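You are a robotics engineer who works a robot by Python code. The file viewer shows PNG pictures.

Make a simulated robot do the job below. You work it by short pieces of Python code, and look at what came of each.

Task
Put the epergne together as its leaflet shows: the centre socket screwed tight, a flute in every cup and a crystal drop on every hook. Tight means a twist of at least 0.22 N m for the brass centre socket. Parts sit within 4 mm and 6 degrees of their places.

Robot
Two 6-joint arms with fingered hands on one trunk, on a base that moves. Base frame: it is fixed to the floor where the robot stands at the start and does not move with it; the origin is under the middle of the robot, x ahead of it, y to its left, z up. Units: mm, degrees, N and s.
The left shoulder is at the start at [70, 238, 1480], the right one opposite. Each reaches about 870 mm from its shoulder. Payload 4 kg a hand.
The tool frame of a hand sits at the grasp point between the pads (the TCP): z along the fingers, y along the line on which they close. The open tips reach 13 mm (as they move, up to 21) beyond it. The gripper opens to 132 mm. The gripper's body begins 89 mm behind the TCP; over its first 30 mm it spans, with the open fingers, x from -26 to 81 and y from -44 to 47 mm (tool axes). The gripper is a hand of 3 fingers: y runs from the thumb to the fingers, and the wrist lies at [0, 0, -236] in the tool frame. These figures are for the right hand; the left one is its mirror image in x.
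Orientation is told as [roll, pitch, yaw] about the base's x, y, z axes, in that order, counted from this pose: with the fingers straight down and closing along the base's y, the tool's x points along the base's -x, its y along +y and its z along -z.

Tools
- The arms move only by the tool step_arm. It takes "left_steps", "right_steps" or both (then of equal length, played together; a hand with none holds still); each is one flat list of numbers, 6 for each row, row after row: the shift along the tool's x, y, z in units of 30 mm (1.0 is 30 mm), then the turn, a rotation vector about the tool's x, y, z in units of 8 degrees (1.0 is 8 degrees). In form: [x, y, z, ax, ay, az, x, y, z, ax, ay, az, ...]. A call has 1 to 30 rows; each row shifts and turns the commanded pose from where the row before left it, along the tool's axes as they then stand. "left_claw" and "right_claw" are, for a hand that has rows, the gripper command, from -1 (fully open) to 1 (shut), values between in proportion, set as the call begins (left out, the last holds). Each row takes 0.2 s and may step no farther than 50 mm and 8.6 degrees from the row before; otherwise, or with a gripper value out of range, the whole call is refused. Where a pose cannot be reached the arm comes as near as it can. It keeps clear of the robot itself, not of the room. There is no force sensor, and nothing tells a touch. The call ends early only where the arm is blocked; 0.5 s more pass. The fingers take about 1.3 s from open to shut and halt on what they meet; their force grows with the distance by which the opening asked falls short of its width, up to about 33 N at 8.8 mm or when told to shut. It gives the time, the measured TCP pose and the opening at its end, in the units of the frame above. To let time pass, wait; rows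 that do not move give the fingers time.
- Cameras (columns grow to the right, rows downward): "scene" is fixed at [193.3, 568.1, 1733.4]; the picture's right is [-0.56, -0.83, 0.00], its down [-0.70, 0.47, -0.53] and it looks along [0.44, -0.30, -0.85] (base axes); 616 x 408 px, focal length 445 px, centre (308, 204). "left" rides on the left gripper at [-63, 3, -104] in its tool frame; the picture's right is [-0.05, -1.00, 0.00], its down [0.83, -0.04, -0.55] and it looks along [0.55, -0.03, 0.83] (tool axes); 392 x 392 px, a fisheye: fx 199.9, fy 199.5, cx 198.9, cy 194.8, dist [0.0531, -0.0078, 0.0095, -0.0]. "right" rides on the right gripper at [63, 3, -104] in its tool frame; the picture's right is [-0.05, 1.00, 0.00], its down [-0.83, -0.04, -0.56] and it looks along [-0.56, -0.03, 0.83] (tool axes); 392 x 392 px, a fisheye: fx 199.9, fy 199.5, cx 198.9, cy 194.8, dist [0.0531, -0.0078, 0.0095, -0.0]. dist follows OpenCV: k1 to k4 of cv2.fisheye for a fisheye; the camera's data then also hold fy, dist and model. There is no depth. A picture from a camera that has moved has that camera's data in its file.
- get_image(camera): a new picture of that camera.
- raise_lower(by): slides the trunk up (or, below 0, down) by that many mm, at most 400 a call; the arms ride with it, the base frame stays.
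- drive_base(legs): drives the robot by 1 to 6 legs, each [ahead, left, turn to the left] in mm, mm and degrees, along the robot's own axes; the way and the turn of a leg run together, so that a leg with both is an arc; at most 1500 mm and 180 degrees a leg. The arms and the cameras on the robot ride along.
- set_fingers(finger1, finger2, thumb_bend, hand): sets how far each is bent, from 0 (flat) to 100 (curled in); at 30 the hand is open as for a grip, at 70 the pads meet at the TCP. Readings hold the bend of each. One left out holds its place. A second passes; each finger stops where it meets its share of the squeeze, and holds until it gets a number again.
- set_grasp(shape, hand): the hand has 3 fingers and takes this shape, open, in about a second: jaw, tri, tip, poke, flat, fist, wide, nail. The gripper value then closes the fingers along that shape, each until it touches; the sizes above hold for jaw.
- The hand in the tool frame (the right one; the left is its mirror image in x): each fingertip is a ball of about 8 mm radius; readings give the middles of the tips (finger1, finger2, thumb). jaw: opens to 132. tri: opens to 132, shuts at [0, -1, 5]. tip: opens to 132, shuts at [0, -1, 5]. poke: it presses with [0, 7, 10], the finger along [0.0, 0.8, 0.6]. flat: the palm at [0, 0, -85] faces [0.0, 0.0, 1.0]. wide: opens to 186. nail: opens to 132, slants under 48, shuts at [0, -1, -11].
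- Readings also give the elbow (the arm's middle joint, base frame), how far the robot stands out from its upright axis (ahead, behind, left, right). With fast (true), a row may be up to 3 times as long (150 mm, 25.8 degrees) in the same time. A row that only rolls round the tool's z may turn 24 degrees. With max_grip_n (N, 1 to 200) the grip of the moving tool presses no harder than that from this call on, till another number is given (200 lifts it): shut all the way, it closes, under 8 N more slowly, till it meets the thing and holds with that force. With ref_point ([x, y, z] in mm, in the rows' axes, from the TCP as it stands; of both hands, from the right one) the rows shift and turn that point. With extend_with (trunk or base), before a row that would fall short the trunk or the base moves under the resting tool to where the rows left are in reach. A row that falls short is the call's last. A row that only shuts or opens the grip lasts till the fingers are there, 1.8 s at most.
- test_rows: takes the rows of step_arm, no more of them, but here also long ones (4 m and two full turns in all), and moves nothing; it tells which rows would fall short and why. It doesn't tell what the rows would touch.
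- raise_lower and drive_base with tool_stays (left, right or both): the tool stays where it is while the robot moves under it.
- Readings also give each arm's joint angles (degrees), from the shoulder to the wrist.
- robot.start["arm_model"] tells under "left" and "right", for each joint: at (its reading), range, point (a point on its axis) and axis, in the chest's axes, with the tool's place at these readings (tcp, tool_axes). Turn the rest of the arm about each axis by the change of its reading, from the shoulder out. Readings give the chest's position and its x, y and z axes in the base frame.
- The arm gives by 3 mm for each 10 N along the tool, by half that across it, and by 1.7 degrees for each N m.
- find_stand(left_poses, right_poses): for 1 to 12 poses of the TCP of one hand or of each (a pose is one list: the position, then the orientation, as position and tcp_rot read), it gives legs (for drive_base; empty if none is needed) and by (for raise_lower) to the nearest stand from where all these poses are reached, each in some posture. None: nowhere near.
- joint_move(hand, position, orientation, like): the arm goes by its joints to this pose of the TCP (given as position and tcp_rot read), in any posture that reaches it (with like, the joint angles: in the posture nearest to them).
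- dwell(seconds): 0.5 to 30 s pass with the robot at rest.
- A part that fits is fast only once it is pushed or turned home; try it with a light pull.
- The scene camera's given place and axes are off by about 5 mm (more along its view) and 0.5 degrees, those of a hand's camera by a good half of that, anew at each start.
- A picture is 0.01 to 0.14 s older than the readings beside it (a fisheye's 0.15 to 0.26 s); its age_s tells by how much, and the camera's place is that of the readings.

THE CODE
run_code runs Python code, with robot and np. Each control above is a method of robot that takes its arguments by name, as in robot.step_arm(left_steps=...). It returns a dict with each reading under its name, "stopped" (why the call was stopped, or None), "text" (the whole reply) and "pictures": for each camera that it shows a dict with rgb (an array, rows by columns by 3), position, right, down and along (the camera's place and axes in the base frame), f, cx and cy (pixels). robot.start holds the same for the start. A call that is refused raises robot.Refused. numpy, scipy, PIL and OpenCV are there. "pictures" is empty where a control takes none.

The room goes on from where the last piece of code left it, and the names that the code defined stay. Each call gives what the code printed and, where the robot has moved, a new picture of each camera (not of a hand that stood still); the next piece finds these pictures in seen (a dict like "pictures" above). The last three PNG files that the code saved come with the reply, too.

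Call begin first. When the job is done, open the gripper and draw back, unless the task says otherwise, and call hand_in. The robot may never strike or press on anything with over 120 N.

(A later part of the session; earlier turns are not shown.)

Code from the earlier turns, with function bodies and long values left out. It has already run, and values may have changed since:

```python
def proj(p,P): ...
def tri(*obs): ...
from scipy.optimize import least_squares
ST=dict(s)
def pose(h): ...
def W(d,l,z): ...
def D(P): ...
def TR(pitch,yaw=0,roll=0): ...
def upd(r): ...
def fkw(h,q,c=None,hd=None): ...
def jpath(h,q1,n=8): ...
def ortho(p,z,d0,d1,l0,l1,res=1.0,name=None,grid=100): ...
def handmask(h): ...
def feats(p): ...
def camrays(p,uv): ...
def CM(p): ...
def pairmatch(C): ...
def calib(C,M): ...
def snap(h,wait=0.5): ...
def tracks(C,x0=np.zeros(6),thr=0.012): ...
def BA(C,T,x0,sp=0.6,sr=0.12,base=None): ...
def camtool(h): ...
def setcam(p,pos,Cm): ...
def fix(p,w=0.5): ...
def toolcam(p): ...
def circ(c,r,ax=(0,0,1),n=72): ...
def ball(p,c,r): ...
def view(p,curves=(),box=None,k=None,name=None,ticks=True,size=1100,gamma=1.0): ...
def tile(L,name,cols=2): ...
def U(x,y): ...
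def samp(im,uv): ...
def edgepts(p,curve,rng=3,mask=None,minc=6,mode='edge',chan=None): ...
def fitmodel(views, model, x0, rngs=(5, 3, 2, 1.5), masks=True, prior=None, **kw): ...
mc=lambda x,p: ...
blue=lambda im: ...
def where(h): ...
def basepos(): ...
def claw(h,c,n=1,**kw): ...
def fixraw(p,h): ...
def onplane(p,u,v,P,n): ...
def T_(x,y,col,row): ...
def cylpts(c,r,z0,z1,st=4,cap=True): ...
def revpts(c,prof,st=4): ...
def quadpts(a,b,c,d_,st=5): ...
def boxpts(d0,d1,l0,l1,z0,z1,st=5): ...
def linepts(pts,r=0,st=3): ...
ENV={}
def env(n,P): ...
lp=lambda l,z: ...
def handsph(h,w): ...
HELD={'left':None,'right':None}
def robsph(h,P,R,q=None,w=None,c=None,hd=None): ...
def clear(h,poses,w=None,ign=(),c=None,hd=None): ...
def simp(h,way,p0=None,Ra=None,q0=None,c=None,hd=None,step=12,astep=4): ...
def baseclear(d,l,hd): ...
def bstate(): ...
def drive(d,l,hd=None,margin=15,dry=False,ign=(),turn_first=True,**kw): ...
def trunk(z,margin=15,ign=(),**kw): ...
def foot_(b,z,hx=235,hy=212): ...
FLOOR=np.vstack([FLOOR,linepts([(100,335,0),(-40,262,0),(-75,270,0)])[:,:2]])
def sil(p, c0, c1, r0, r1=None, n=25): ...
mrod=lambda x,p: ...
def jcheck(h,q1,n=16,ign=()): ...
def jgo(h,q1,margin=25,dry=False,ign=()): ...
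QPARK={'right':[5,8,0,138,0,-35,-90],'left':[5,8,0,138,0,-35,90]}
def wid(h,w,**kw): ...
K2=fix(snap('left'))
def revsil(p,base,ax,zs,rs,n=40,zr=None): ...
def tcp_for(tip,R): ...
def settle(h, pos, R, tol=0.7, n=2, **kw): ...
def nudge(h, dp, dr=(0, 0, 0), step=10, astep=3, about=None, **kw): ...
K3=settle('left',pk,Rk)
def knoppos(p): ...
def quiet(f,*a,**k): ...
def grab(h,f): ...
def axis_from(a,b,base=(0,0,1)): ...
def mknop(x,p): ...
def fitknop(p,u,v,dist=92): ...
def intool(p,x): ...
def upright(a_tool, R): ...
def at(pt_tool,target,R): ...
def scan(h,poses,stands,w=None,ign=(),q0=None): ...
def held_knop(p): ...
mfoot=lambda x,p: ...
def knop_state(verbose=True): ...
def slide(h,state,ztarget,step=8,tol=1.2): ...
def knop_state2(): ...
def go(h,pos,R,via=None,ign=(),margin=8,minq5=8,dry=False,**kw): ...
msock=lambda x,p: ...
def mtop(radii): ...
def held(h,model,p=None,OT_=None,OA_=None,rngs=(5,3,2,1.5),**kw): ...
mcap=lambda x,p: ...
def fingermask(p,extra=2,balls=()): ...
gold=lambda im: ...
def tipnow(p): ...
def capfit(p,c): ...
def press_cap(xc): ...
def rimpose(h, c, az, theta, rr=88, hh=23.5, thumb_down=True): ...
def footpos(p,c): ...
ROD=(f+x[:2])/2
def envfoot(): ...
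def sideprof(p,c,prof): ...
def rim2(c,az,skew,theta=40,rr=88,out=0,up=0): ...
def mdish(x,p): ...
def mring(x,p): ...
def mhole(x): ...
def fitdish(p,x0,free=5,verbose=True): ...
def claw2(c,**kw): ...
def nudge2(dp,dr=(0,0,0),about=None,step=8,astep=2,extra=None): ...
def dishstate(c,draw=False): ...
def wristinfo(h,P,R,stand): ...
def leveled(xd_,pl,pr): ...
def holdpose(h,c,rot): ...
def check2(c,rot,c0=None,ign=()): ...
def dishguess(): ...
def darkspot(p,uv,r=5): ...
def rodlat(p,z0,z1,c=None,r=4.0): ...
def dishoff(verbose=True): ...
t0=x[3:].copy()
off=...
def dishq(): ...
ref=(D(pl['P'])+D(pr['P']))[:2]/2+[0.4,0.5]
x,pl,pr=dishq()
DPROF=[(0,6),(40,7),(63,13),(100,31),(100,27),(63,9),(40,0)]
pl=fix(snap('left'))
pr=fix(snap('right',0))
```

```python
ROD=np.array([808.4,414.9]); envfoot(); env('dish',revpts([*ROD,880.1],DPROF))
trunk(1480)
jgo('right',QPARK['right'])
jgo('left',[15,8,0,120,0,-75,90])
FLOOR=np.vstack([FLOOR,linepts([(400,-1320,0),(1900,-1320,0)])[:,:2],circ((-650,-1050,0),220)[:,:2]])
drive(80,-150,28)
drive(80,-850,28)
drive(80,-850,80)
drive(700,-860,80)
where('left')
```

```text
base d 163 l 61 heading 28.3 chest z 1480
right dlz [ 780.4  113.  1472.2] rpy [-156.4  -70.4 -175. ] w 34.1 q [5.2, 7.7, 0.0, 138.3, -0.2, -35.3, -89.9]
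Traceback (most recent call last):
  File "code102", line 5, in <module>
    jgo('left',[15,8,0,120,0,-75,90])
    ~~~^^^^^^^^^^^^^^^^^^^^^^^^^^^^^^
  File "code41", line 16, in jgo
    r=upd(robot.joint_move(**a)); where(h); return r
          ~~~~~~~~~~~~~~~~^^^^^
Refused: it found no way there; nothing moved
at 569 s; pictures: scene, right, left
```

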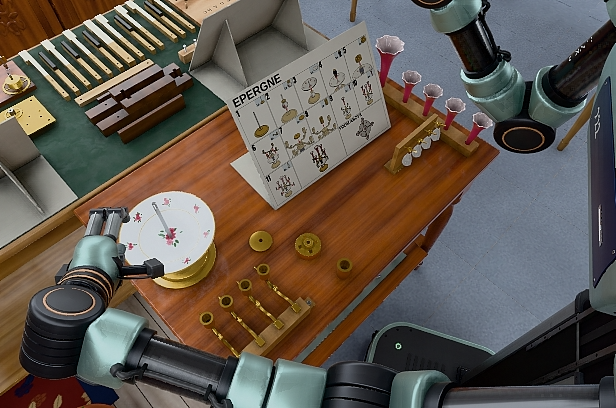

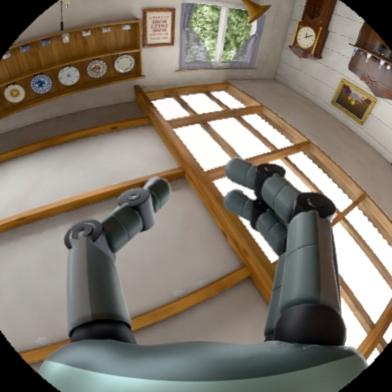

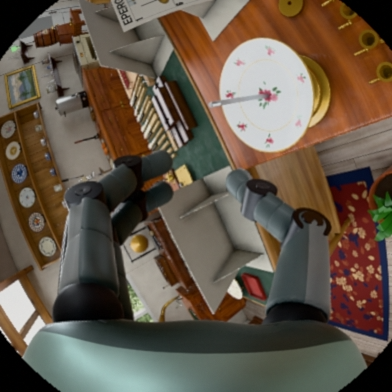

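```python
where('left')
def chestpose(x,y,z,pitch,yaw=0,roll=0):
    b=bstate(); a=np.radians(b[2]); return np.array([b[0]+x*np.cos(a)-y*np.sin(a),b[1]+x*np.sin(a)+y*np.cos(a),z]),TR(pitch,yaw+b[2],roll)
go('left',*chestpose(620,270,1200,-60),via=[(D(pose('left')[0])+[-30,10,70],pose('left')[1])],margin=20)
FLOOR=np.vstack([FLOOR,linepts([(400,-1320,0),(1900,-1320,0)])[:,:2],circ((-650,-1050,0),220)[:,:2]])
drive(80,-150,28)
drive(80,-850,28)
drive(80,-850,80)
drive(700,-860,80)
where('left')
```

```text
left dlz [ 711.7  502.9 1134.5] rpy [  52.7    6.8 -127.7] w 33.1 q [36.5, 6.9, 0.0, 65.4, 53.0, -77.1, -72.8]
base d 76 l -150 heading 27.8 chest z 1480
base d 85 l -852 heading 27.7 chest z 1480
base d 75 l -846 heading 80.7 chest z 1481
base d 694 l -871 heading 79.3 chest z 1480
left dlz [ 544.5 -209.1 1200.5] rpy [  0.5 -60.   79.1] w 33.1 q [6.2, 9.6, 0.0, 117.9, 6.2, -63.7, 94.9]
at 589 s; pictures: scene, right, left
```

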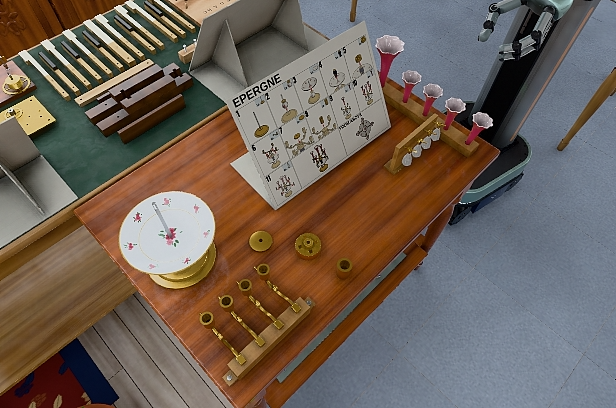

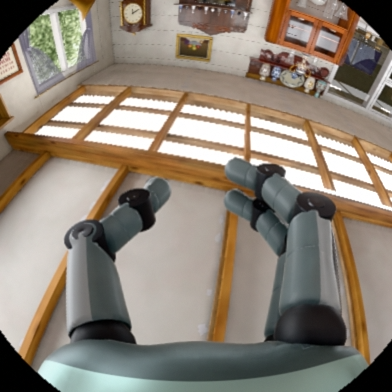

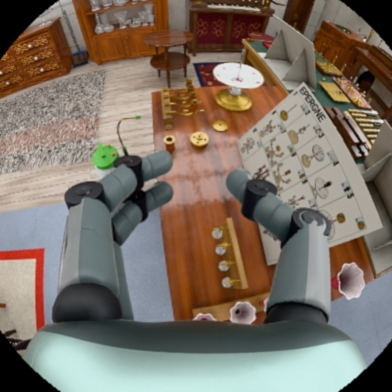

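```python
wid('left',75)
drive(1160,-870,80)
go('left',(1015,-290,1130),TR(-62,88))
trunk(1280)
where('left')
BV=[fix(snap('left'))]
go('left',(1015,-240,870),TR(-62,88),margin=15)
BV.append(fix(snap('left')))
tile([view(p,[],(*proj(p,W(1015,-166,820)),60),size=750) for p in BV],'a.png')
```

```text
base d 1168 l -870 heading 80.0 chest z 1480
base d 1168 l -870 heading 80.0 chest z 1280
left dlz [1013.6 -292.7  929.9] rpy [ -0.2 -61.8  87.9] w 75.0 q [-13.0, -4.7, 0.0, 123.0, -10.9, -48.2, 96.6]
at 600 s; pictures: scene, right, left, a.png
```

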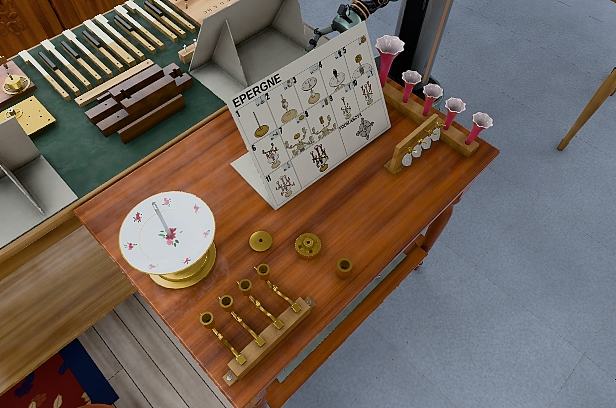

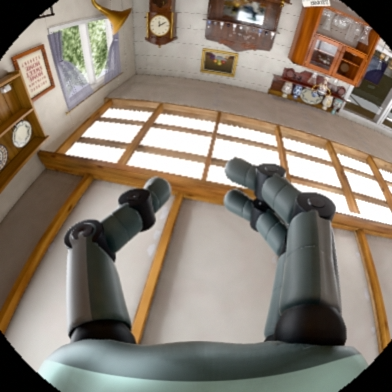

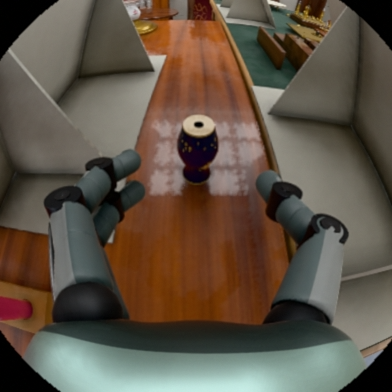

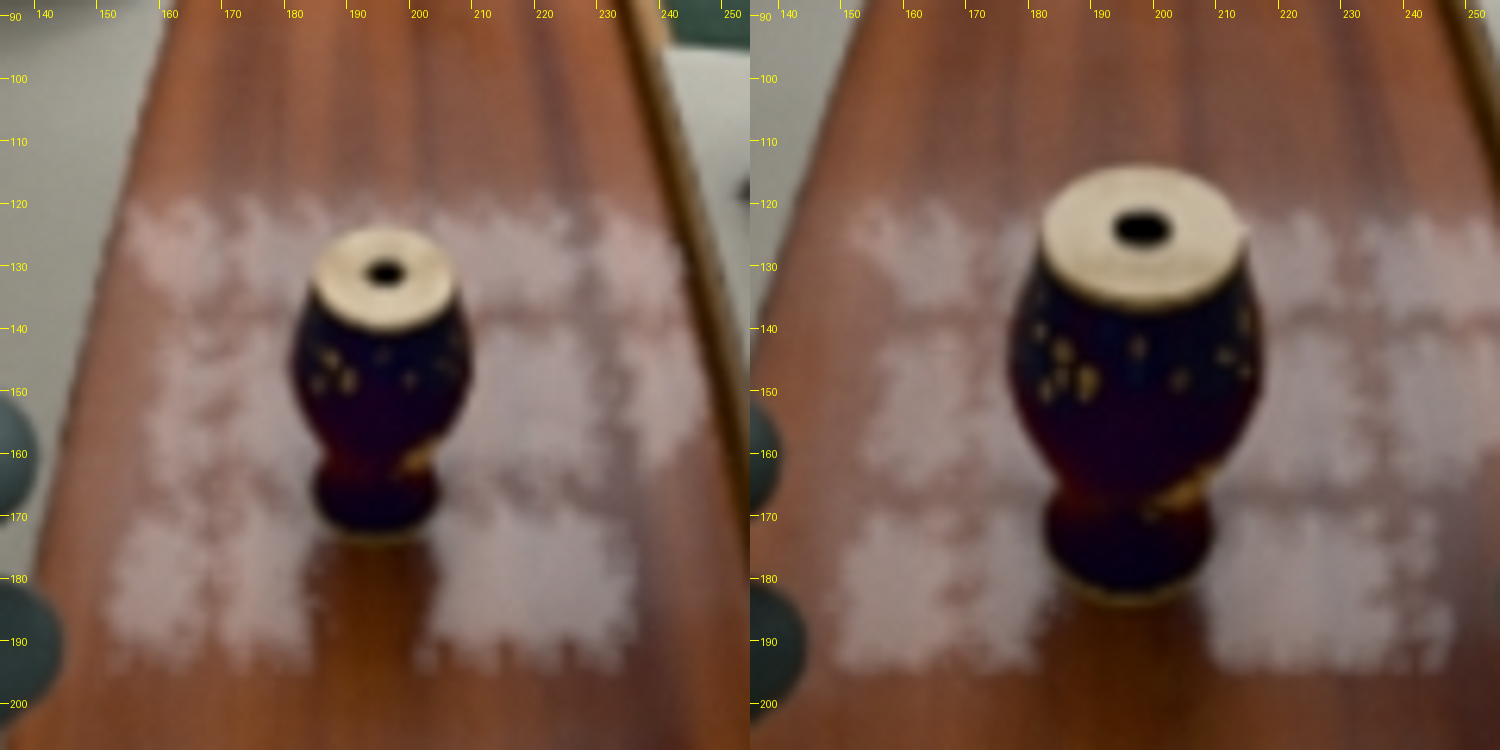

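```python
X_,e=tri((BV[0],196,131.2),(BV[1],198.2,124.2),(K3,323.5,40.5),(K2,308,74)); print(D(X_),e)
xb_=fitmodel(BV+[K2],mc,[*D(X_),14],rngs=(2,1.5,1.5)); BAL=xb_[:2]; bt=xb_[2]
zs=[0,6,14,22,35,50,62,bt-780]
dark=lambda im:im.sum(-1)/3
mb=lambda x,p:revsil(p,W(*BAL,780),[0,0,1],zs,x,n=60)
rb=fitmodel(BV+[K3,K2],mb,[16,15,12.5,13,17,20,18,14],rngs=(3,2,1.5),chan=dark)
tile([view(p,mb(rb,p)+mc(xb_,p),(*proj(p,W(*BAL,820)),45),size=750) for p in (BV[1],K3)],'a.png')
```

```text
[1016.46 -166.26  852.87] [1.32 0.67 2.42 0.48]
fit [1015.68 -168.21  854.05   14.4 ] sd [0.09 0.14 0.11 0.07] n 263 med 0.20
fit [16.28 14.62 13.33 14.21 18.56 20.3  17.12 13.69] sd [0.35 0.18 0.2  0.16 0.15 0.12 0.14 0.41] n 473 med 0.27
at 600 s; pictures: a.png
```

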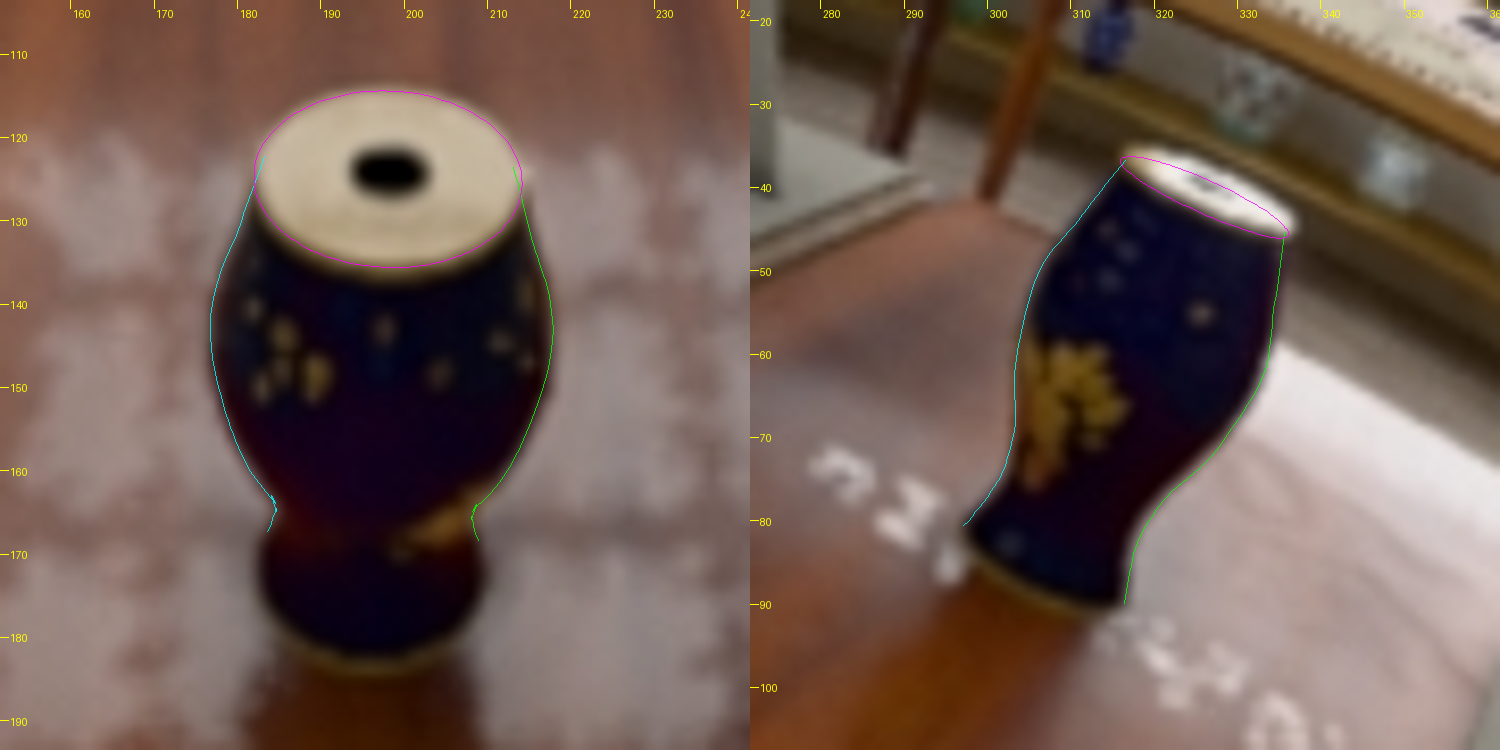

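```python
BPROF=[(16,0),(13.3,14),(14.2,22),(18.6,35),(20.3,48),(17.1,62),(14.4,74),(0,74)]
env('bal',revpts([*BAL,780],BPROF))
Rb=TR(-62,88); pb=tcp_for([*BAL,780+45],Rb)
go('left',pb,Rb,via=[(pb-D(Rb[:,2])*50,Rb)],step=10,margin=5)
mbal=mtop([14.4,4.5])
p=fix(snap('left')); x=fitmodel([p],lambda x,p:mbal([*x,854,0,0],p),BAL,rngs=(5,3,1.5)); nudge('left',tcp_for([*x,825],Rb)-D(p['P']))
Bp=fix(snap('left')); x=fitmodel([Bp],mbal,[*x,854,0,0],rngs=(4,2,1.5))
wid('left',46,max_grip_n=33); wid('left',31.5); upd(robot.dwell(seconds=0.5)); print(ST['left_width'],ST['left_fingertips'])
OT,OA=intool(Bp,[*x[:3],0,0])
p,x,ax=held('left',mbal)
nudge('left',(0,0,12),step=4); upd(robot.dwell(seconds=1))
p,x,ax=held('left',mbal); print(ST['left_fingertips'])
view(p,mbal(x,p),(120,90,280,250),size=700,name='a.png');
```

```text
fit [1015.51 -167.17] sd [0.07 0.06] n 118 med 0.27
fit [1015.98 -167.9   853.73   -0.21   -0.45] sd [0.06 0.35 0.41 0.52 0.54] n 118 med 0.12
35.4 [[-12.4, 25.1, 5.2], [12.2, 24.3, 5.7], [0.3, -24.9, 3.3]]
top [1014.1  -168.54  853.91] tilt [-1.16 -0.04] shift in hand [ 0.08  1.7  -0.67] w 35.4
top [1014.36 -168.28  864.94] tilt [-1.62 -1.13] shift in hand [ 0.42  1.7  -0.58] w 35.4
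[[-12.4, 25.1, 5.2], [12.2, 25.5, 5.3], [0.5, -24.7, 4.1]]
at 609 s; pictures: scene, left, a.png
```

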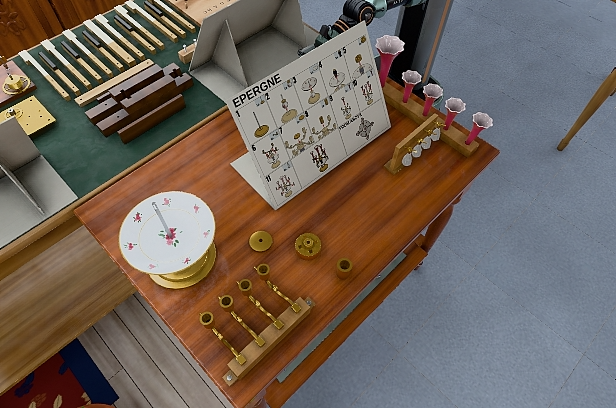

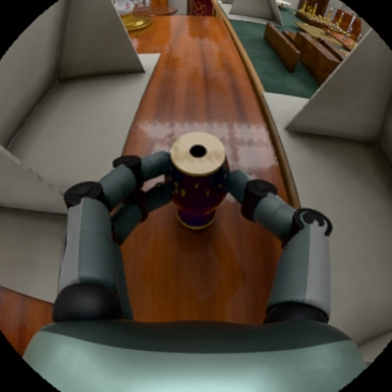

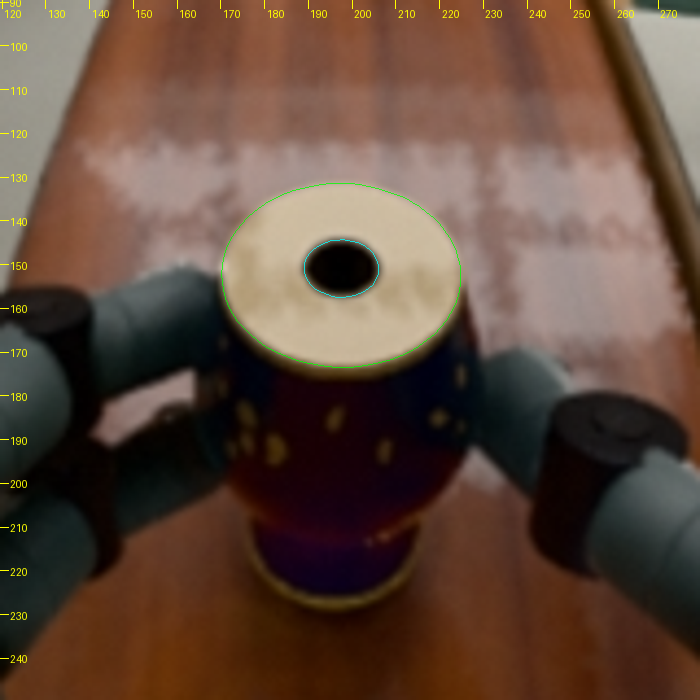

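```python
def arc(p,c,r,ax,half=70,n=40):
    ax=np.array(ax,float); v=p['position']-c; v-=ax*(v@ax); v/=np.linalg.norm(v); s_=np.cross(ax,v); t=np.radians(np.linspace(-half,half,n))[:,None]
    return c+r*(np.cos(t)*v+np.sin(t)*s_)
xx=quiet(fitmodel,[Bp],lambda x,p:mbal([*x,854,0,0],p),BAL,rngs=(3,1.5))
rbot=fitmodel([Bp],lambda x,p:[arc(p,W(*xx,781),x[0],[0,0,1],60)],[16],rngs=(3,2,1.5),mode='ridge',chan=lambda im:im[...,1],masks=False)[0]
def fitbal(p,x0):
    x=np.array(x0,float)
    def cur(x):
        ax=W(*axis_from(x[3],x[4])); return mbal(x,p)+[arc(p,W(*x[:3])-73*ax,rbot,ax,60)]
    for rng in(4,2,1.5):
        C=cur(x); O=[edgepts(p,C[0],rng),edgepts(p,C[1],rng),edgepts(p,C[2],rng+0.5,mode='ridge',chan=lambda im:im[...,1],minc=4)]
        f=lambda x:np.concatenate([((proj(p,c)-e)*n).sum(1)[ok] for c,(e,n,ok) in zip(cur(x),O)])
        r=least_squares(f,x,loss='cauchy',f_scale=0.3); x=r.x
    return x,cur(x),O[2][2].sum()
x2,C,n=fitbal(p,x); print(x,x2,n)
OT,OA=intool(p,x2); del ENV['bal']; HELD['left']=np.array([[*(OT-OA*20),21],[*(OT-OA*58),17]])
go('left',(1015,-230,960),Rb,via=[(pb+[0,0,60],Rb)],step=15,ign=('table',))
trunk(1480)
drive(80,-850,80)
drive(80,-850,0)
drive(120,0,0)
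drive(205,40,0)
where('left')
```

```text
fit [17.78] sd [0.1] n 40 med 0.22
[1014.36 -168.28  864.94    1.62    1.13] [1014.37 -168.43  865.11    1.37    0.9 ] 40
base d 1168 l -870 heading 80.0 chest z 1477
base d 75 l -842 heading 79.5 chest z 1477
base d 82 l -849 heading -0.1 chest z 1477
base d 120 l 5 heading -0.3 chest z 1475
base d 207 l 35 heading -0.2 chest z 1477
left dlz [ 812.   299.2 1157.6] rpy [  0.1 -61.8   7.9] w 34.3 q [-0.4, -1.6, 0.0, 117.3, -9.6, -55.2, 97.9]
at 633 s; pictures: scene, right, left
```

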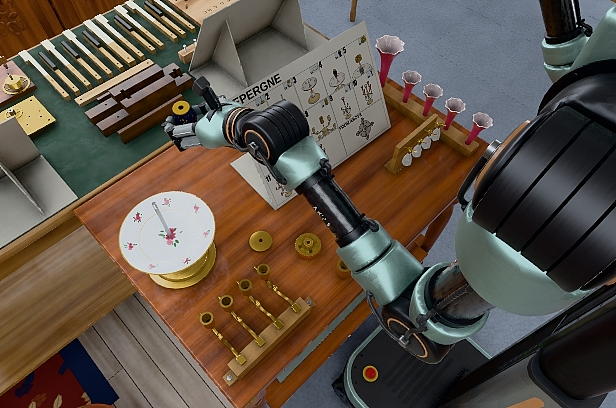

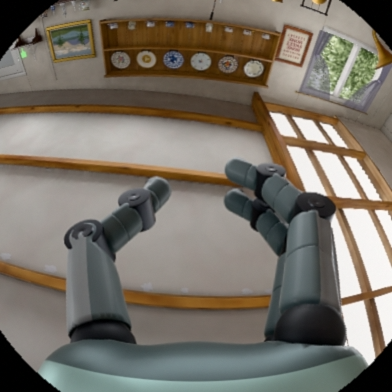

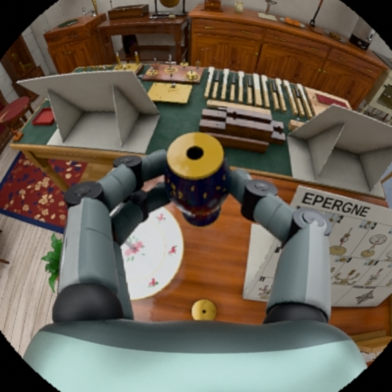

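```python
def guess(h,p):
    c=D(p['P']+p['R']@OT); a=D(p['R']@OA); return np.array([*c,-np.degrees(np.arctan2(a[0],a[2])),-np.degrees(np.arctan2(a[1],a[2]))])
def fitdish(p,x0,free=5,verbose=True,balls=()):
    p['mask']=fingermask(p,balls=balls); x0=np.array(x0,float); x=x0.copy()
    for rng in(4,2.5,1.5,1.5):
        A=edgepts(p,mdish(x,p)[0],rng,p['mask'],chan=blue,mode='pos',minc=10)
        B=edgepts(p,mring(x,p)[0],rng+0.5,p['mask'],chan=lambda im:im[...,0]-im[...,2],mode='ridge',minc=5)
        def res(y):
            xx=np.r_[y,x0[free:]]
            return np.r_[((proj(p,mdish(xx,p)[0])-A[0])*A[1]).sum(1)[A[2]],((proj(p,mring(xx,p)[0])-B[0])*B[1]).sum(1)[B[2]]]
        r=least_squares(res,x[:free],loss='cauchy',f_scale=0.3); x=np.r_[r.x,x0[free:]]
    p['mask']=None
    if verbose: print(p['h'],'dish',x,'n',A[2].sum(),B[2].sum(),'med %.2f'%np.median(np.abs(r.fun)))
    return x
def heldballs(p): return [(p['P']+p['R']@s_[:3],s_[3]+3) for s_ in HELD[p['h']]] if HELD[p['h']] is not None else []
def bal_state(verbose=True):
    p=fix(snap('left')); x,C,n=fitbal(p,guess('left',p)); ax=axis_from(x[3],x[4]); bot=x[:3]-74*ax
    dsh=fitdish(p,[*ROD,880.1,0,0],free=3,verbose=False,balls=heldballs(p)); t,a=intool(p,x)
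    if verbose: print('bottom',bot,'tilt',np.degrees(ax[:2]),'dish',dsh[:3],'inhand',t-OT,'n',n)
    p['C']=C+mdish(dsh,p); return p,bot,ax,dsh[:2]
p=fix(snap('left')); x,C,n=fitbal(p,guess('left',p)); print(np.array(intool(p,x))-[OT,OA]); OT,OA=intool(p,x)
Ri=upright(OA,TR(-62,20)); OB=OT-74*OA
go('left',at(OB,[*ROD,1100],Ri),Ri,step=25,astep=5)
trunk(1380,tool_stays='left')
scan('left',[(at(OB,[*ROD,z],Ri),Ri) for z in np.linspace(1030,886,6)],[(*bstate(),1380)],ign=('rod','dish'))
go('left',at(OB,[*ROD,1030],Ri),Ri,step=15,margin=3)
p,bot,ax,f=bal_state()
print(rodlat(p,890,960))
view(p,p['C']+mrod([*f,4],p),(90,100,310,320),name='a.png',size=900);
```

```text
[[-0.48  1.54 -3.9 ]
 [ 0.02  0.07 -0.02]]
base d 207 l 35 heading -0.2 chest z 1382
(np.float64(207.05694430570017), np.float64(35.32692761600094), np.float64(-0.20000000000000107), 1380) err 0 [  3.  17.   0. 115. -10. -64. 115.] [ -1.  11.   0.  94. -22. -40. 123.] minq5 40 {'knop': (2.2, 'held')}
bottom [ 807.68  413.67 1030.1 ] tilt [0.53 0.65] dish [807.61 415.9  880.47] inhand [ 0.01  0.03 -0.34] n 31
(array([-0.46,  0.89]), array([808.29, 415.11]), np.float64(5.267484334228996))
at 640 s; pictures: scene, right, left, a.png
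```

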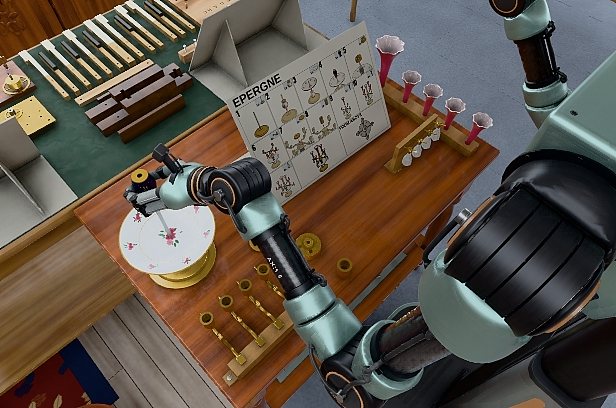

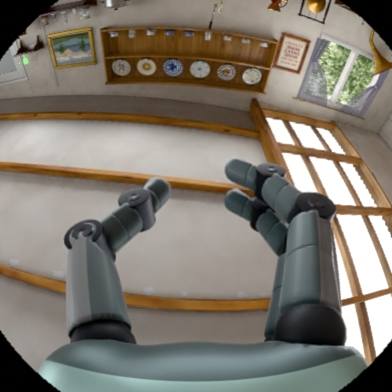

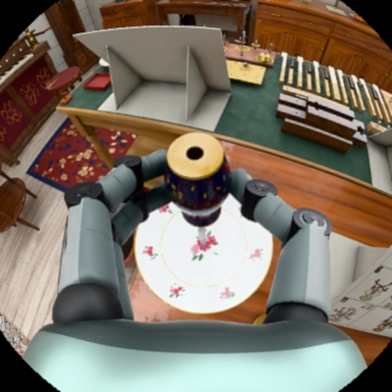

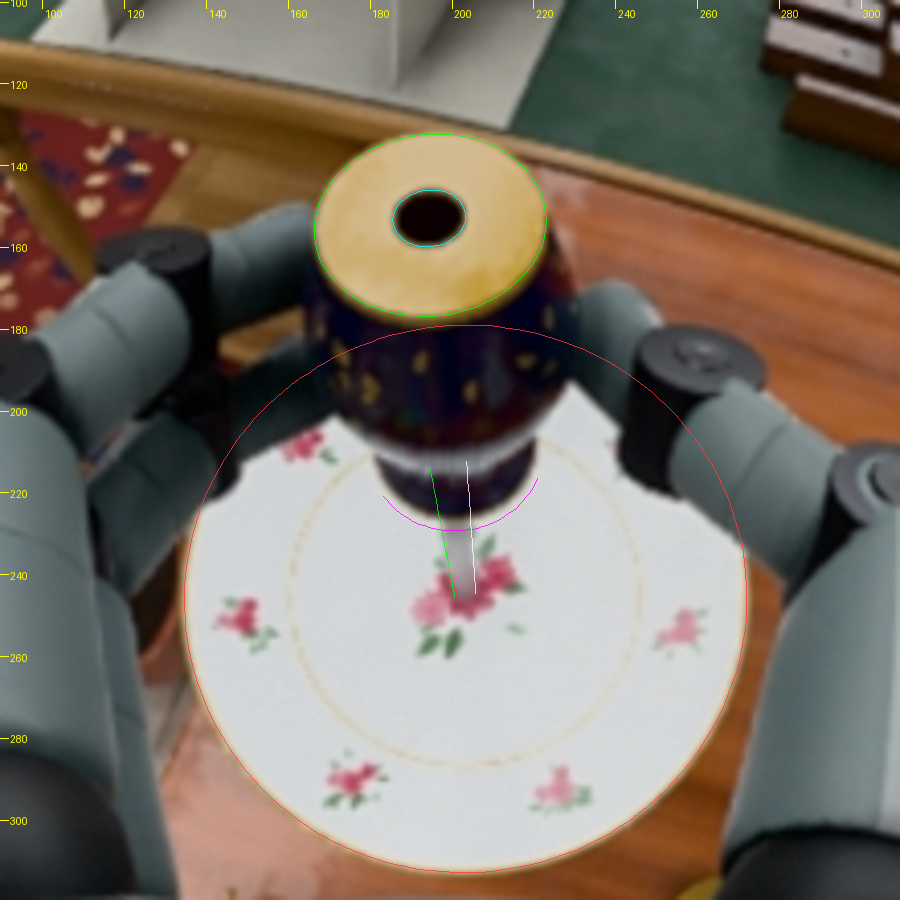

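```python
def fitbal(p,x0,rb_=None):
    x=np.r_[x0,16.0]
    def cur(x):
        ax=W(*axis_from(x[3],x[4])); return mbal(x,p)+[arc(p,W(*x[:3])-73.3*ax,x[5],ax,88,50)]
    for rng in(5,2,1.5):
        C=cur(x); O=[edgepts(p,C[0],min(rng,3)),edgepts(p,C[1],min(rng,3)),edgepts(p,C[2],rng+0.5,chan=dark,minc=20)]
        f=lambda x:np.concatenate([((proj(p,c)-e)*n).sum(1)[ok] for c,(e,n,ok) in zip(cur(x),O)]+([[10*(x[5]-rb_)]] if rb_ else []))
        r=least_squares(f,x,loss='cauchy',f_scale=0.3); x=r.x
    return x[:5],cur(x),(O[2][2].sum(),x[5].round(2))
x,C,n=fitbal(p,guess('left',p)); print(x,n, x[:3]-74*axis_from(x[3],x[4]))
xt=fitmodel([p],mbal,guess('left',p),rngs=(3,1.5))
view(p,C,(160,120,240,250),name='a.png',size=900);
```

```text
[ 808.72  414.71 1103.55    0.2    -0.27] (np.int64(50), np.float64(16.54)) [ 808.98  414.37 1029.55]
fit [ 808.8   414.74 1103.45    0.47   -0.26] sd [0.27 0.16 0.41 0.62 0.66] n 117 med 0.22
at 640 s; pictures: a.png
```

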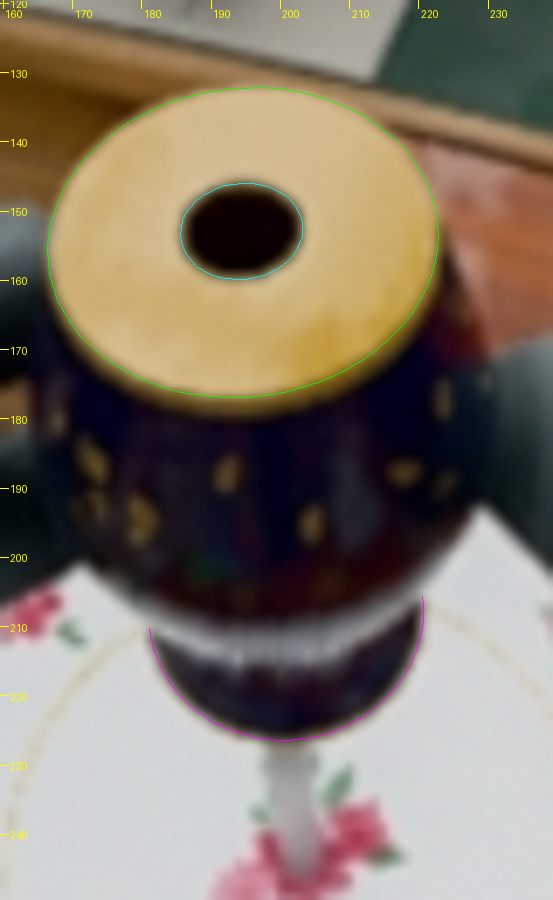

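```python
OT,OA=intool(p,x)
p,bot,ax,f=bal_state()
for i in range(3):
    e=np.r_[(f+ROD)/2-bot[:2],1021.5-bot[2]]
    if np.linalg.norm(e[:2])<0.6 and abs(e[2])<2: break
    nudge('left',e,step=4); p,bot,ax,f=bal_state()
for i in range(5):
    nudge('left',(0,0,-2.5)); p,bot,ax,f=bal_state(); t,a=intool(p,[*(bot+74*ax),0,0])
    if np.linalg.norm(t-OT)>0.9: print('shifted'); break
```

```text
bottom [ 808.93  414.75 1029.19] tilt [-0.21  0.27] dish [807.48 415.94 880.13] inhand [0.01 0.01 0.02] n (np.int64(50), np.float64(16.55))
bottom [ 807.29  413.66 1020.69] tilt [-0.21  0.27] dish [807.06 414.79 879.9 ] inhand [-0.01  0.01 -0.03] n (np.int64(50), np.float64(16.53))
bottom [ 808.28  414.89 1021.63] tilt [-0.17  0.29] dish [807.29 414.21 879.89] inhand [-0.02  0.   -0.06] n (np.int64(50), np.float64(16.51))
bottom [ 808.15  415.77 1019.54] tilt [-0.23  0.28] dish [807.38 414.78 880.44] inhand [-0.03  0.01 -0.05] n (np.int64(50), np.float64(16.51))
bottom [ 807.88  415.85 1017.61] tilt [-0.3   0.38] dish [807.39 414.85 879.64] inhand [-0.29  0.06 -0.28] n (np.int64(50), np.float64(16.43))
bottom [ 808.11  415.46 1017.85] tilt [-0.01  0.05] dish [807.23 414.75 880.02] inhand [-0.6   0.07 -0.1 ] n (np.int64(50), np.float64(16.56))
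bottom [ 806.4   414.54 1012.98] tilt [-0.01  0.68] dish [806.8  414.11 879.48] inhand [-0.67  0.08 -0.68] n (np.int64(50), np.float64(16.45))
shifted
at 648 s; pictures: scene, left
```

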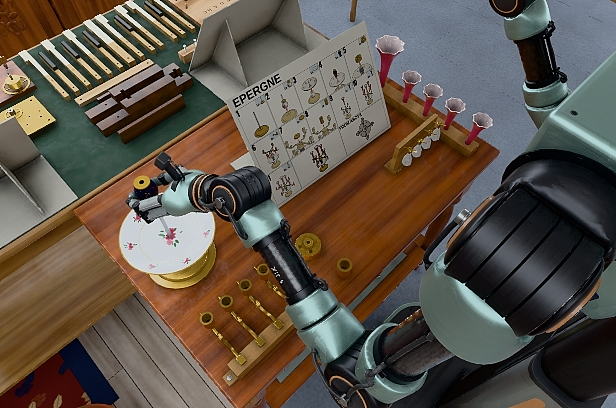

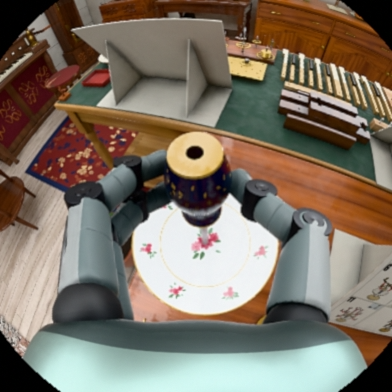

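```python
def bal_state2():
    p,bot,ax,f=bal_state(); return p,np.r_[bot[:2]+20*ax[:2],bot[2]],ax,f+[-0.1,0.3]
p=slide('left',bal_state2,1000,step=4)
p=slide('left',bal_state2,930,step=10)
view(p,[],(100,70,300,300),name='a.png',size=700);
```

```text
bottom [ 806.29  414.51 1013.02] tilt [0.1 0.7] dish [806.73 414.09 879.54] inhand [-0.72  0.08 -0.67] n (np.int64(50), np.float64(16.43))
bottom [ 807.48  414.61 1010.31] tilt [0.48 1.14] dish [808.13 414.44 880.77] inhand [-0.89  0.08 -0.36] n (np.int64(50), np.float64(16.47))
bottom [ 806.92  415.24 1006.67] tilt [-0.21  0.72] dish [807.25 414.86 880.64] inhand [-0.72  0.04 -0.51] n (np.int64(50), np.float64(16.54))
bottom [ 806.34  415.58 1002.39] tilt [0.21 0.69] dish [806.65 415.33 880.74] inhand [-0.82 -0.15 -0.24] n (np.int64(50), np.float64(16.52))
bottom [ 806.9   414.92 1001.66] tilt [0.58 0.82] dish [807.13 414.65 879.81] inhand [-1.28 -0.07 -0.31] n (np.int64(50), np.float64(16.49))
bottom [806.95 415.15 996.38] tilt [0.62 1.01] dish [807.3  415.01 878.94] inhand [-0.93 -0.11 -0.19] n (np.int64(50), np.float64(16.49))
bottom [807.58 415.51 996.6 ] tilt [-0.01  0.74] dish [807.58 415.25 878.55] inhand [-0.77 -0.12 -0.39] n (np.int64(50), np.float64(16.61))
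bottom [807.15 413.62 986.41] tilt [0.62 1.19] dish [807.45 413.65 879.42] inhand [-0.95 -0.11 -0.28] n (np.int64(50), np.float64(16.45))
bottom [806.59 414.04 976.6 ] tilt [0.58 1.05] dish [806.79 414.16 879.14] inhand [-0.94 -0.2  -0.33] n (np.int64(50), np.float64(16.47))
bottom [807.12 414.42 966.24] tilt [0.43 0.73] dish [807.01 414.35 879.76] inhand [-0.89 -0.3  -0.3 ] n (np.int64(50), np.float64(16.62))
bottom [807.15 415.11 956.94] tilt [-0.07  0.3 ] dish [806.58 414.69 880.18] inhand [-0.7  -0.41 -0.39] n (np.int64(50), np.float64(16.69))
bottom [808.08 414.42 946.45] tilt [-0.22  0.03] dish [807.51 413.7  880.69] inhand [-0.71 -0.58 -0.57] n (np.int64(50), np.float64(16.79))
bottom [807.69 415.73 936.75] tilt [-0.54 -0.07] dish [806.99 414.93 880.69] inhand [-0.62 -0.37 -0.37] n (np.int64(49), np.float64(16.86))
bottom [807.63 414.8  929.9 ] tilt [-0.13 -0.16] dish [807.36 413.93 880.72] inhand [-0.72 -0.53 -0.47] n (np.int64(50), np.float64(16.76))
at 665 s; pictures: scene, left, a.png
```

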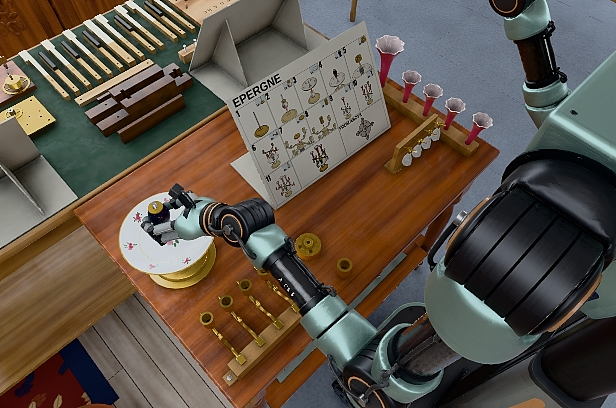

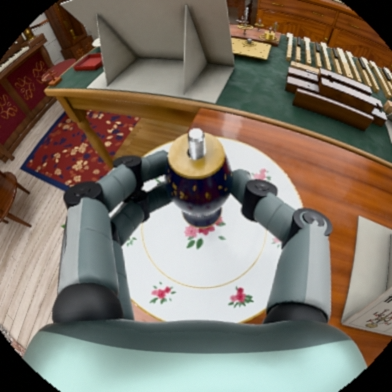

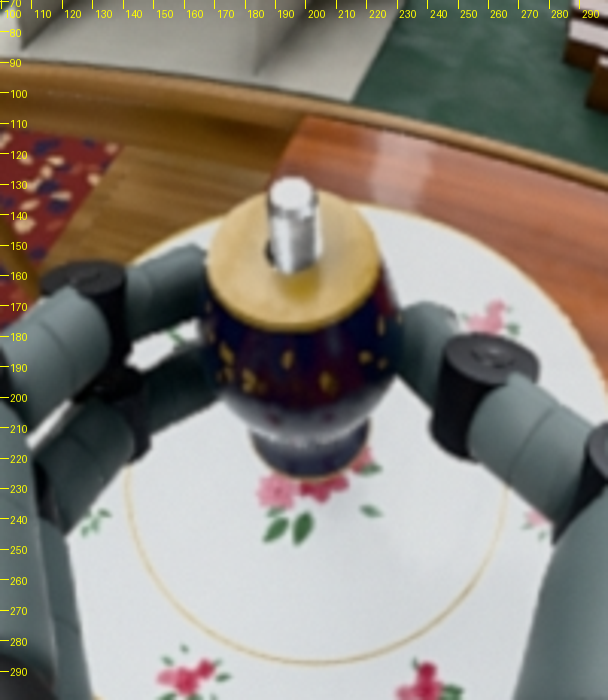

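```python
p=slide('left',bal_state2,889,step=12)
for i in range(3):
    nudge('left',(0,0,-1.8)); p,bot,ax,f=bal_state()
wid('left',42); wid('left',70); 
p,bot,ax,f=bal_state(); HELD['left']=None
BZ=bot[2]; print(BZ)
env('bal',revpts([*ROD,885],BPROF))
P_,R_=pose('left'); go('left',D(P_-R_[:,2]*75),R_,step=15,margin=5)
p=fix(snap('left')); xx=fitmodel([p],lambda x,p:mbal([*x,0,0],p)[:1],[*ROD,959],rngs=(4,2,1.5)); dsh=fitdish(p,[*ROD,880.1,0,0],free=3)
view(p,mbal([*xx,0,0],p),(100,40,300,240),name='a.png',size=700);
```

```text
bottom [807.43 414.75 929.98] tilt [-0.06 -0.11] dish [807.22 413.93 880.68] inhand [-0.75 -0.44 -0.45] n (np.int64(50), np.float64(16.76))
bottom [806.97 415.2  916.4 ] tilt [0.42 0.05] dish [806.8  414.42 879.73] inhand [-0.32 -0.53  0.69] n (np.int64(49), np.float64(16.76))
bottom [806.85 414.86 904.87] tilt [0.57 0.15] dish [807.36 414.58 880.18] inhand [-0.43 -0.53  0.34] n (np.int64(50), np.float64(16.5))
bottom [806.76 414.99 892.86] tilt [0.44 0.15] dish [806.78 414.4  879.87] inhand [-0.41 -0.63  0.63] n (np.int64(42), np.float64(16.73))
bottom [806.11 414.51 889.06] tilt [0.69 0.41] dish [806.49 414.33 879.88] inhand [-0.52 -0.47  0.6 ] n (np.int64(36), np.float64(16.51))
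bottom [806.72 414.3  888.07] tilt [0.61 0.37] dish [807.03 414.1  880.42] inhand [-0.5  -0.5   0.63] n (np.int64(42), np.float64(16.55))
bottom [806.55 413.89 886.34] tilt [0.54 0.45] dish [806.73 413.69 880.12] inhand [-0.47 -0.56  0.66] n (np.int64(43), np.float64(16.68))
bottom [806.36 414.95 884.46] tilt [0.69 0.46] dish [806.71 414.84 880.01] inhand [-0.58 -0.6   0.56] n (np.int64(41), np.float64(16.67))
bottom [806.33 415.1  884.15] tilt [0.54 0.27] dish [806.59 414.97 879.79] inhand [-0.56 -0.98  0.93] n (np.int64(46), np.float64(16.75))
884.1538650315465
fit [805.31 414.57 960.45] sd [0.93 0.49 1.  ] n 65 med 0.40
left dish [806.87 415.12 880.57   0.     0.  ] n 120 92 med 0.20
at 679 s; pictures: scene, left, a.png
```

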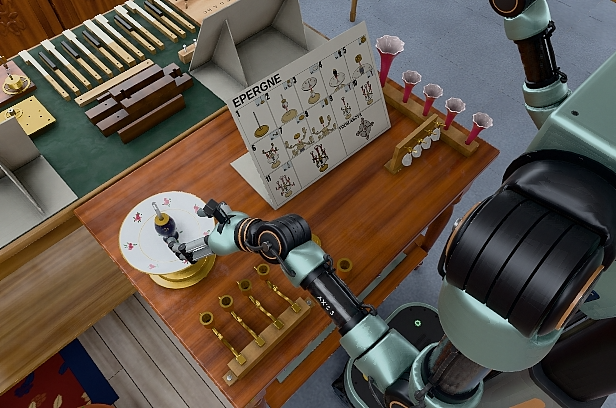

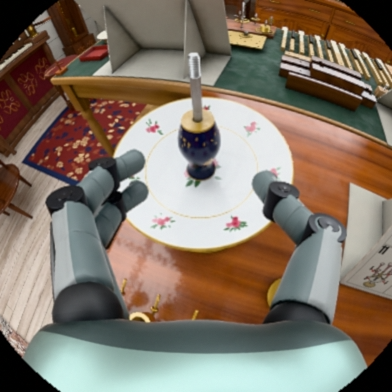

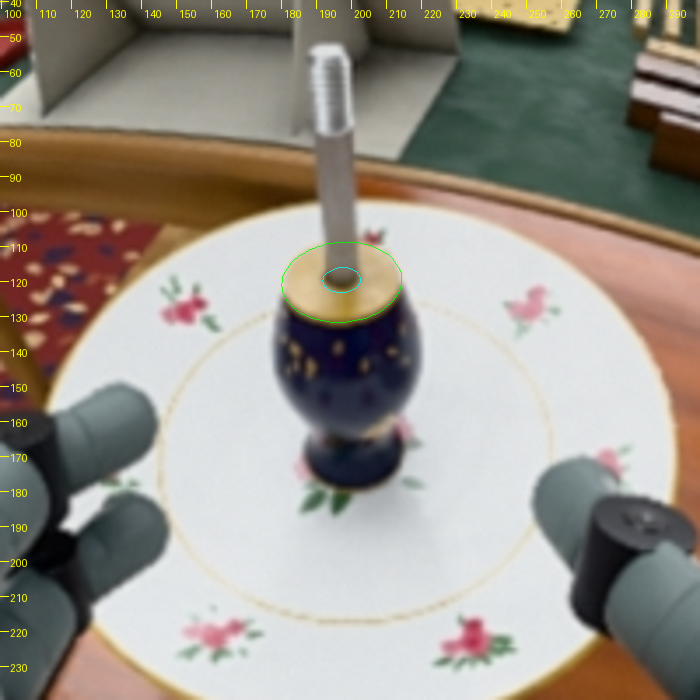

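```python
ROD=np.array([807.1,414.7]); envfoot(); env('dish',revpts([*ROD,880.1],DPROF)); env('bal',revpts([*ROD,884.5],BPROF))
trunk(1470)
drive(110,-40,0)
wid('left',95)
go('left',(622,190,980),TR(0,0),margin=15)
go('left',(622,186,900),TR(0,-160),via=[((622,188,950),TR(0,-80))],margin=15)
HUB=np.array([622.2,184.1])
def mhub(x,p):
    ax=W(*axis_from(x[3],x[4])); c=W(*x[:3]); return [circ(c,30.0,ax,n=120),circ(c+ax*11,10.5,ax,n=40),circ(c+ax*11,4.5,ax,n=24)]
def sqs(c,az,ax=(0,0,1),r=20.,s_=4.1):
    out=[];ax=np.array(ax,float)
    for k in range(4):
        a=np.radians(az+90*k); u=np.array([np.cos(a),np.sin(a),0]); u-=ax*(u@ax); v=np.cross(ax,u)
        cs=[np.array(c)+u*(r+i*s_)+v*j*s_ for i,j in((1,1),(1,-1),(-1,-1),(-1,1),(1,1))]
        out.append(np.array([W(*q) for q in linepts(cs,st=1)]))
    return out
go('left',(622,184,830),TR(0,-160),margin=10,step=15)
HP=fix(snap('left')); xh=fitmodel([HP],lambda x,p:mhub([*x,805,0,0],p),HUB,rngs=(4,2,1.5))
view(HP,mhub([*xh,805,0,0],HP)+sqs([*xh,805],155.5),(*proj(HP,W(*xh,805)),55),name='a.png');
```

```text
base d 207 l 35 heading -0.2 chest z 1468
base d 116 l -39 heading -0.2 chest z 1469
fit [621.98 184.08] sd [0.07 0.06] n 181 med 0.23
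at 693 s; pictures: scene, right, left, a.png
```

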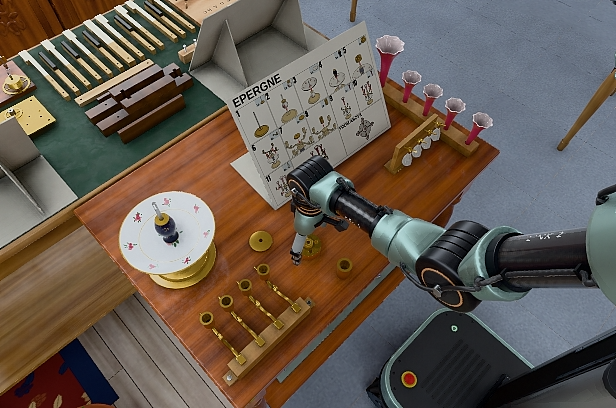

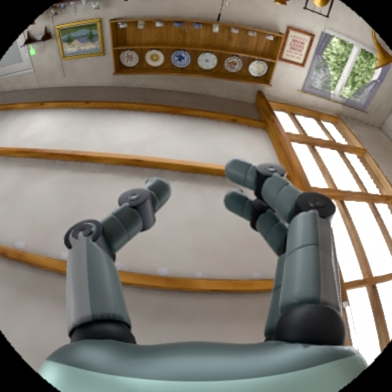

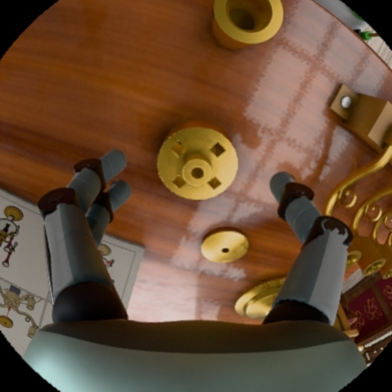

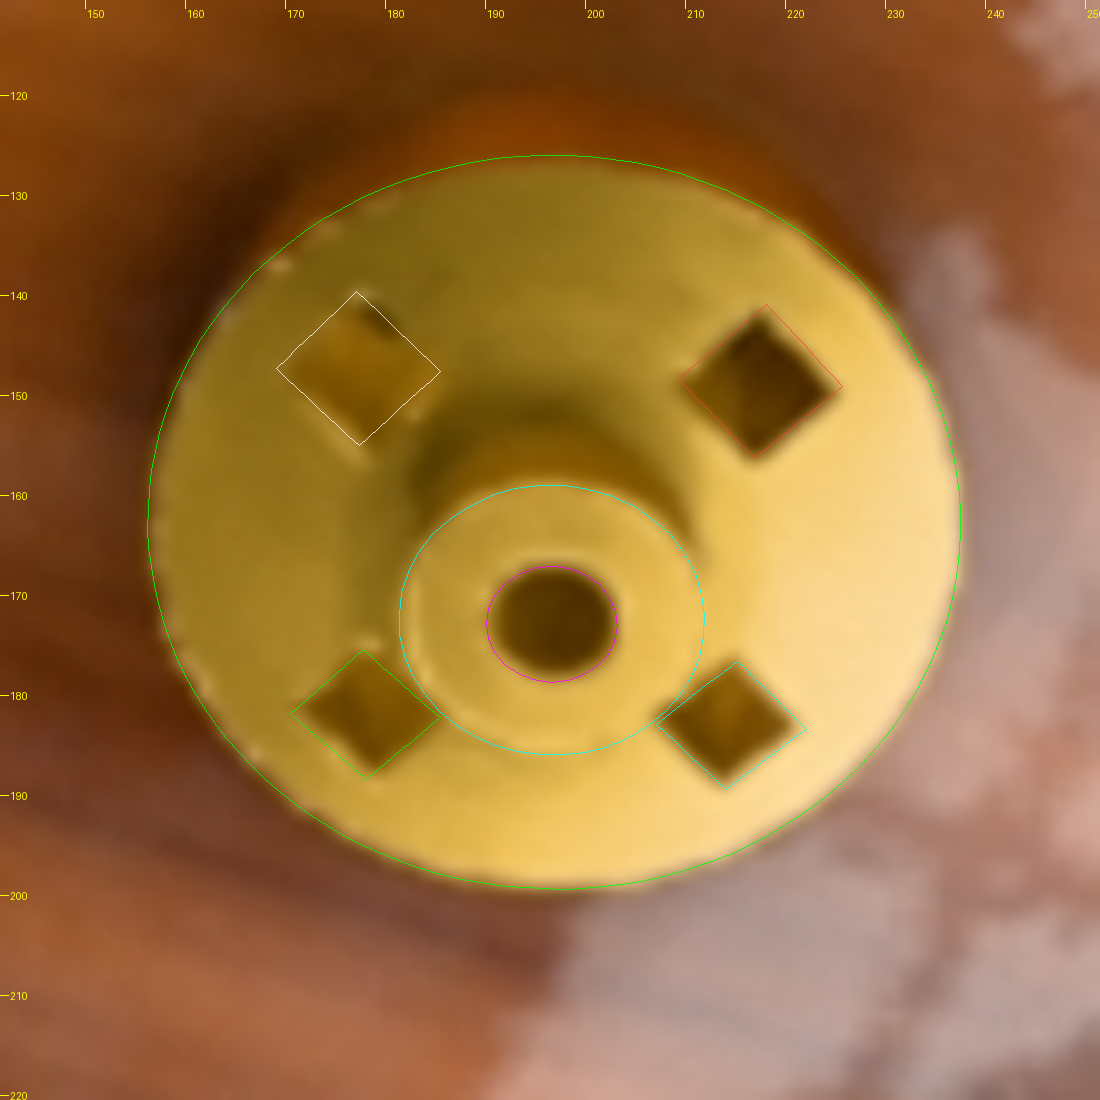

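```python
import inspect
p=snap('left')
print(where('left'))
view(p,mhub([*xh[:2],805,0,0],p),None,900,'a.png') if False else None
print(xh)
```

```text
left dlz [621.2 184.9 829.7] rpy [  -0.2    0.4 -160.3] w 92.7 q [20.0, -1.4, 0.0, 55.1, -1.5, -74.7, -69.3]
None
[621.98 184.08]
at 694 s; pictures: scene
```

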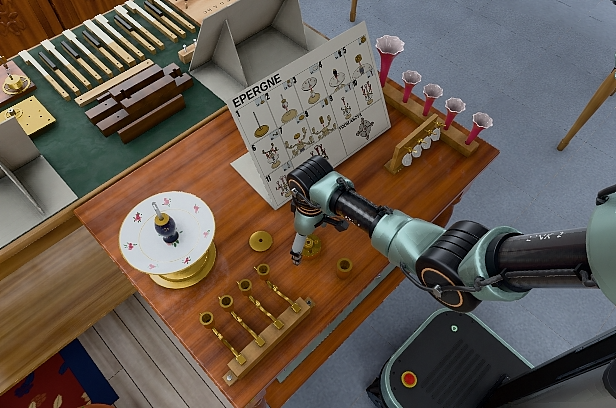

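```python
c=np.array([*xh,805.])
cur=mhub([*xh[:2],805,0,0],p)
print(type(cur),len(cur))
view(p,list(cur)+list(sqs(c,155.5)),None,name='a.png',size=900)
uv=proj(p,W(*c)); print(uv)
```

```text
<class 'list'> 3
[196.12 168.95]
at 694 s; pictures: a.png
```

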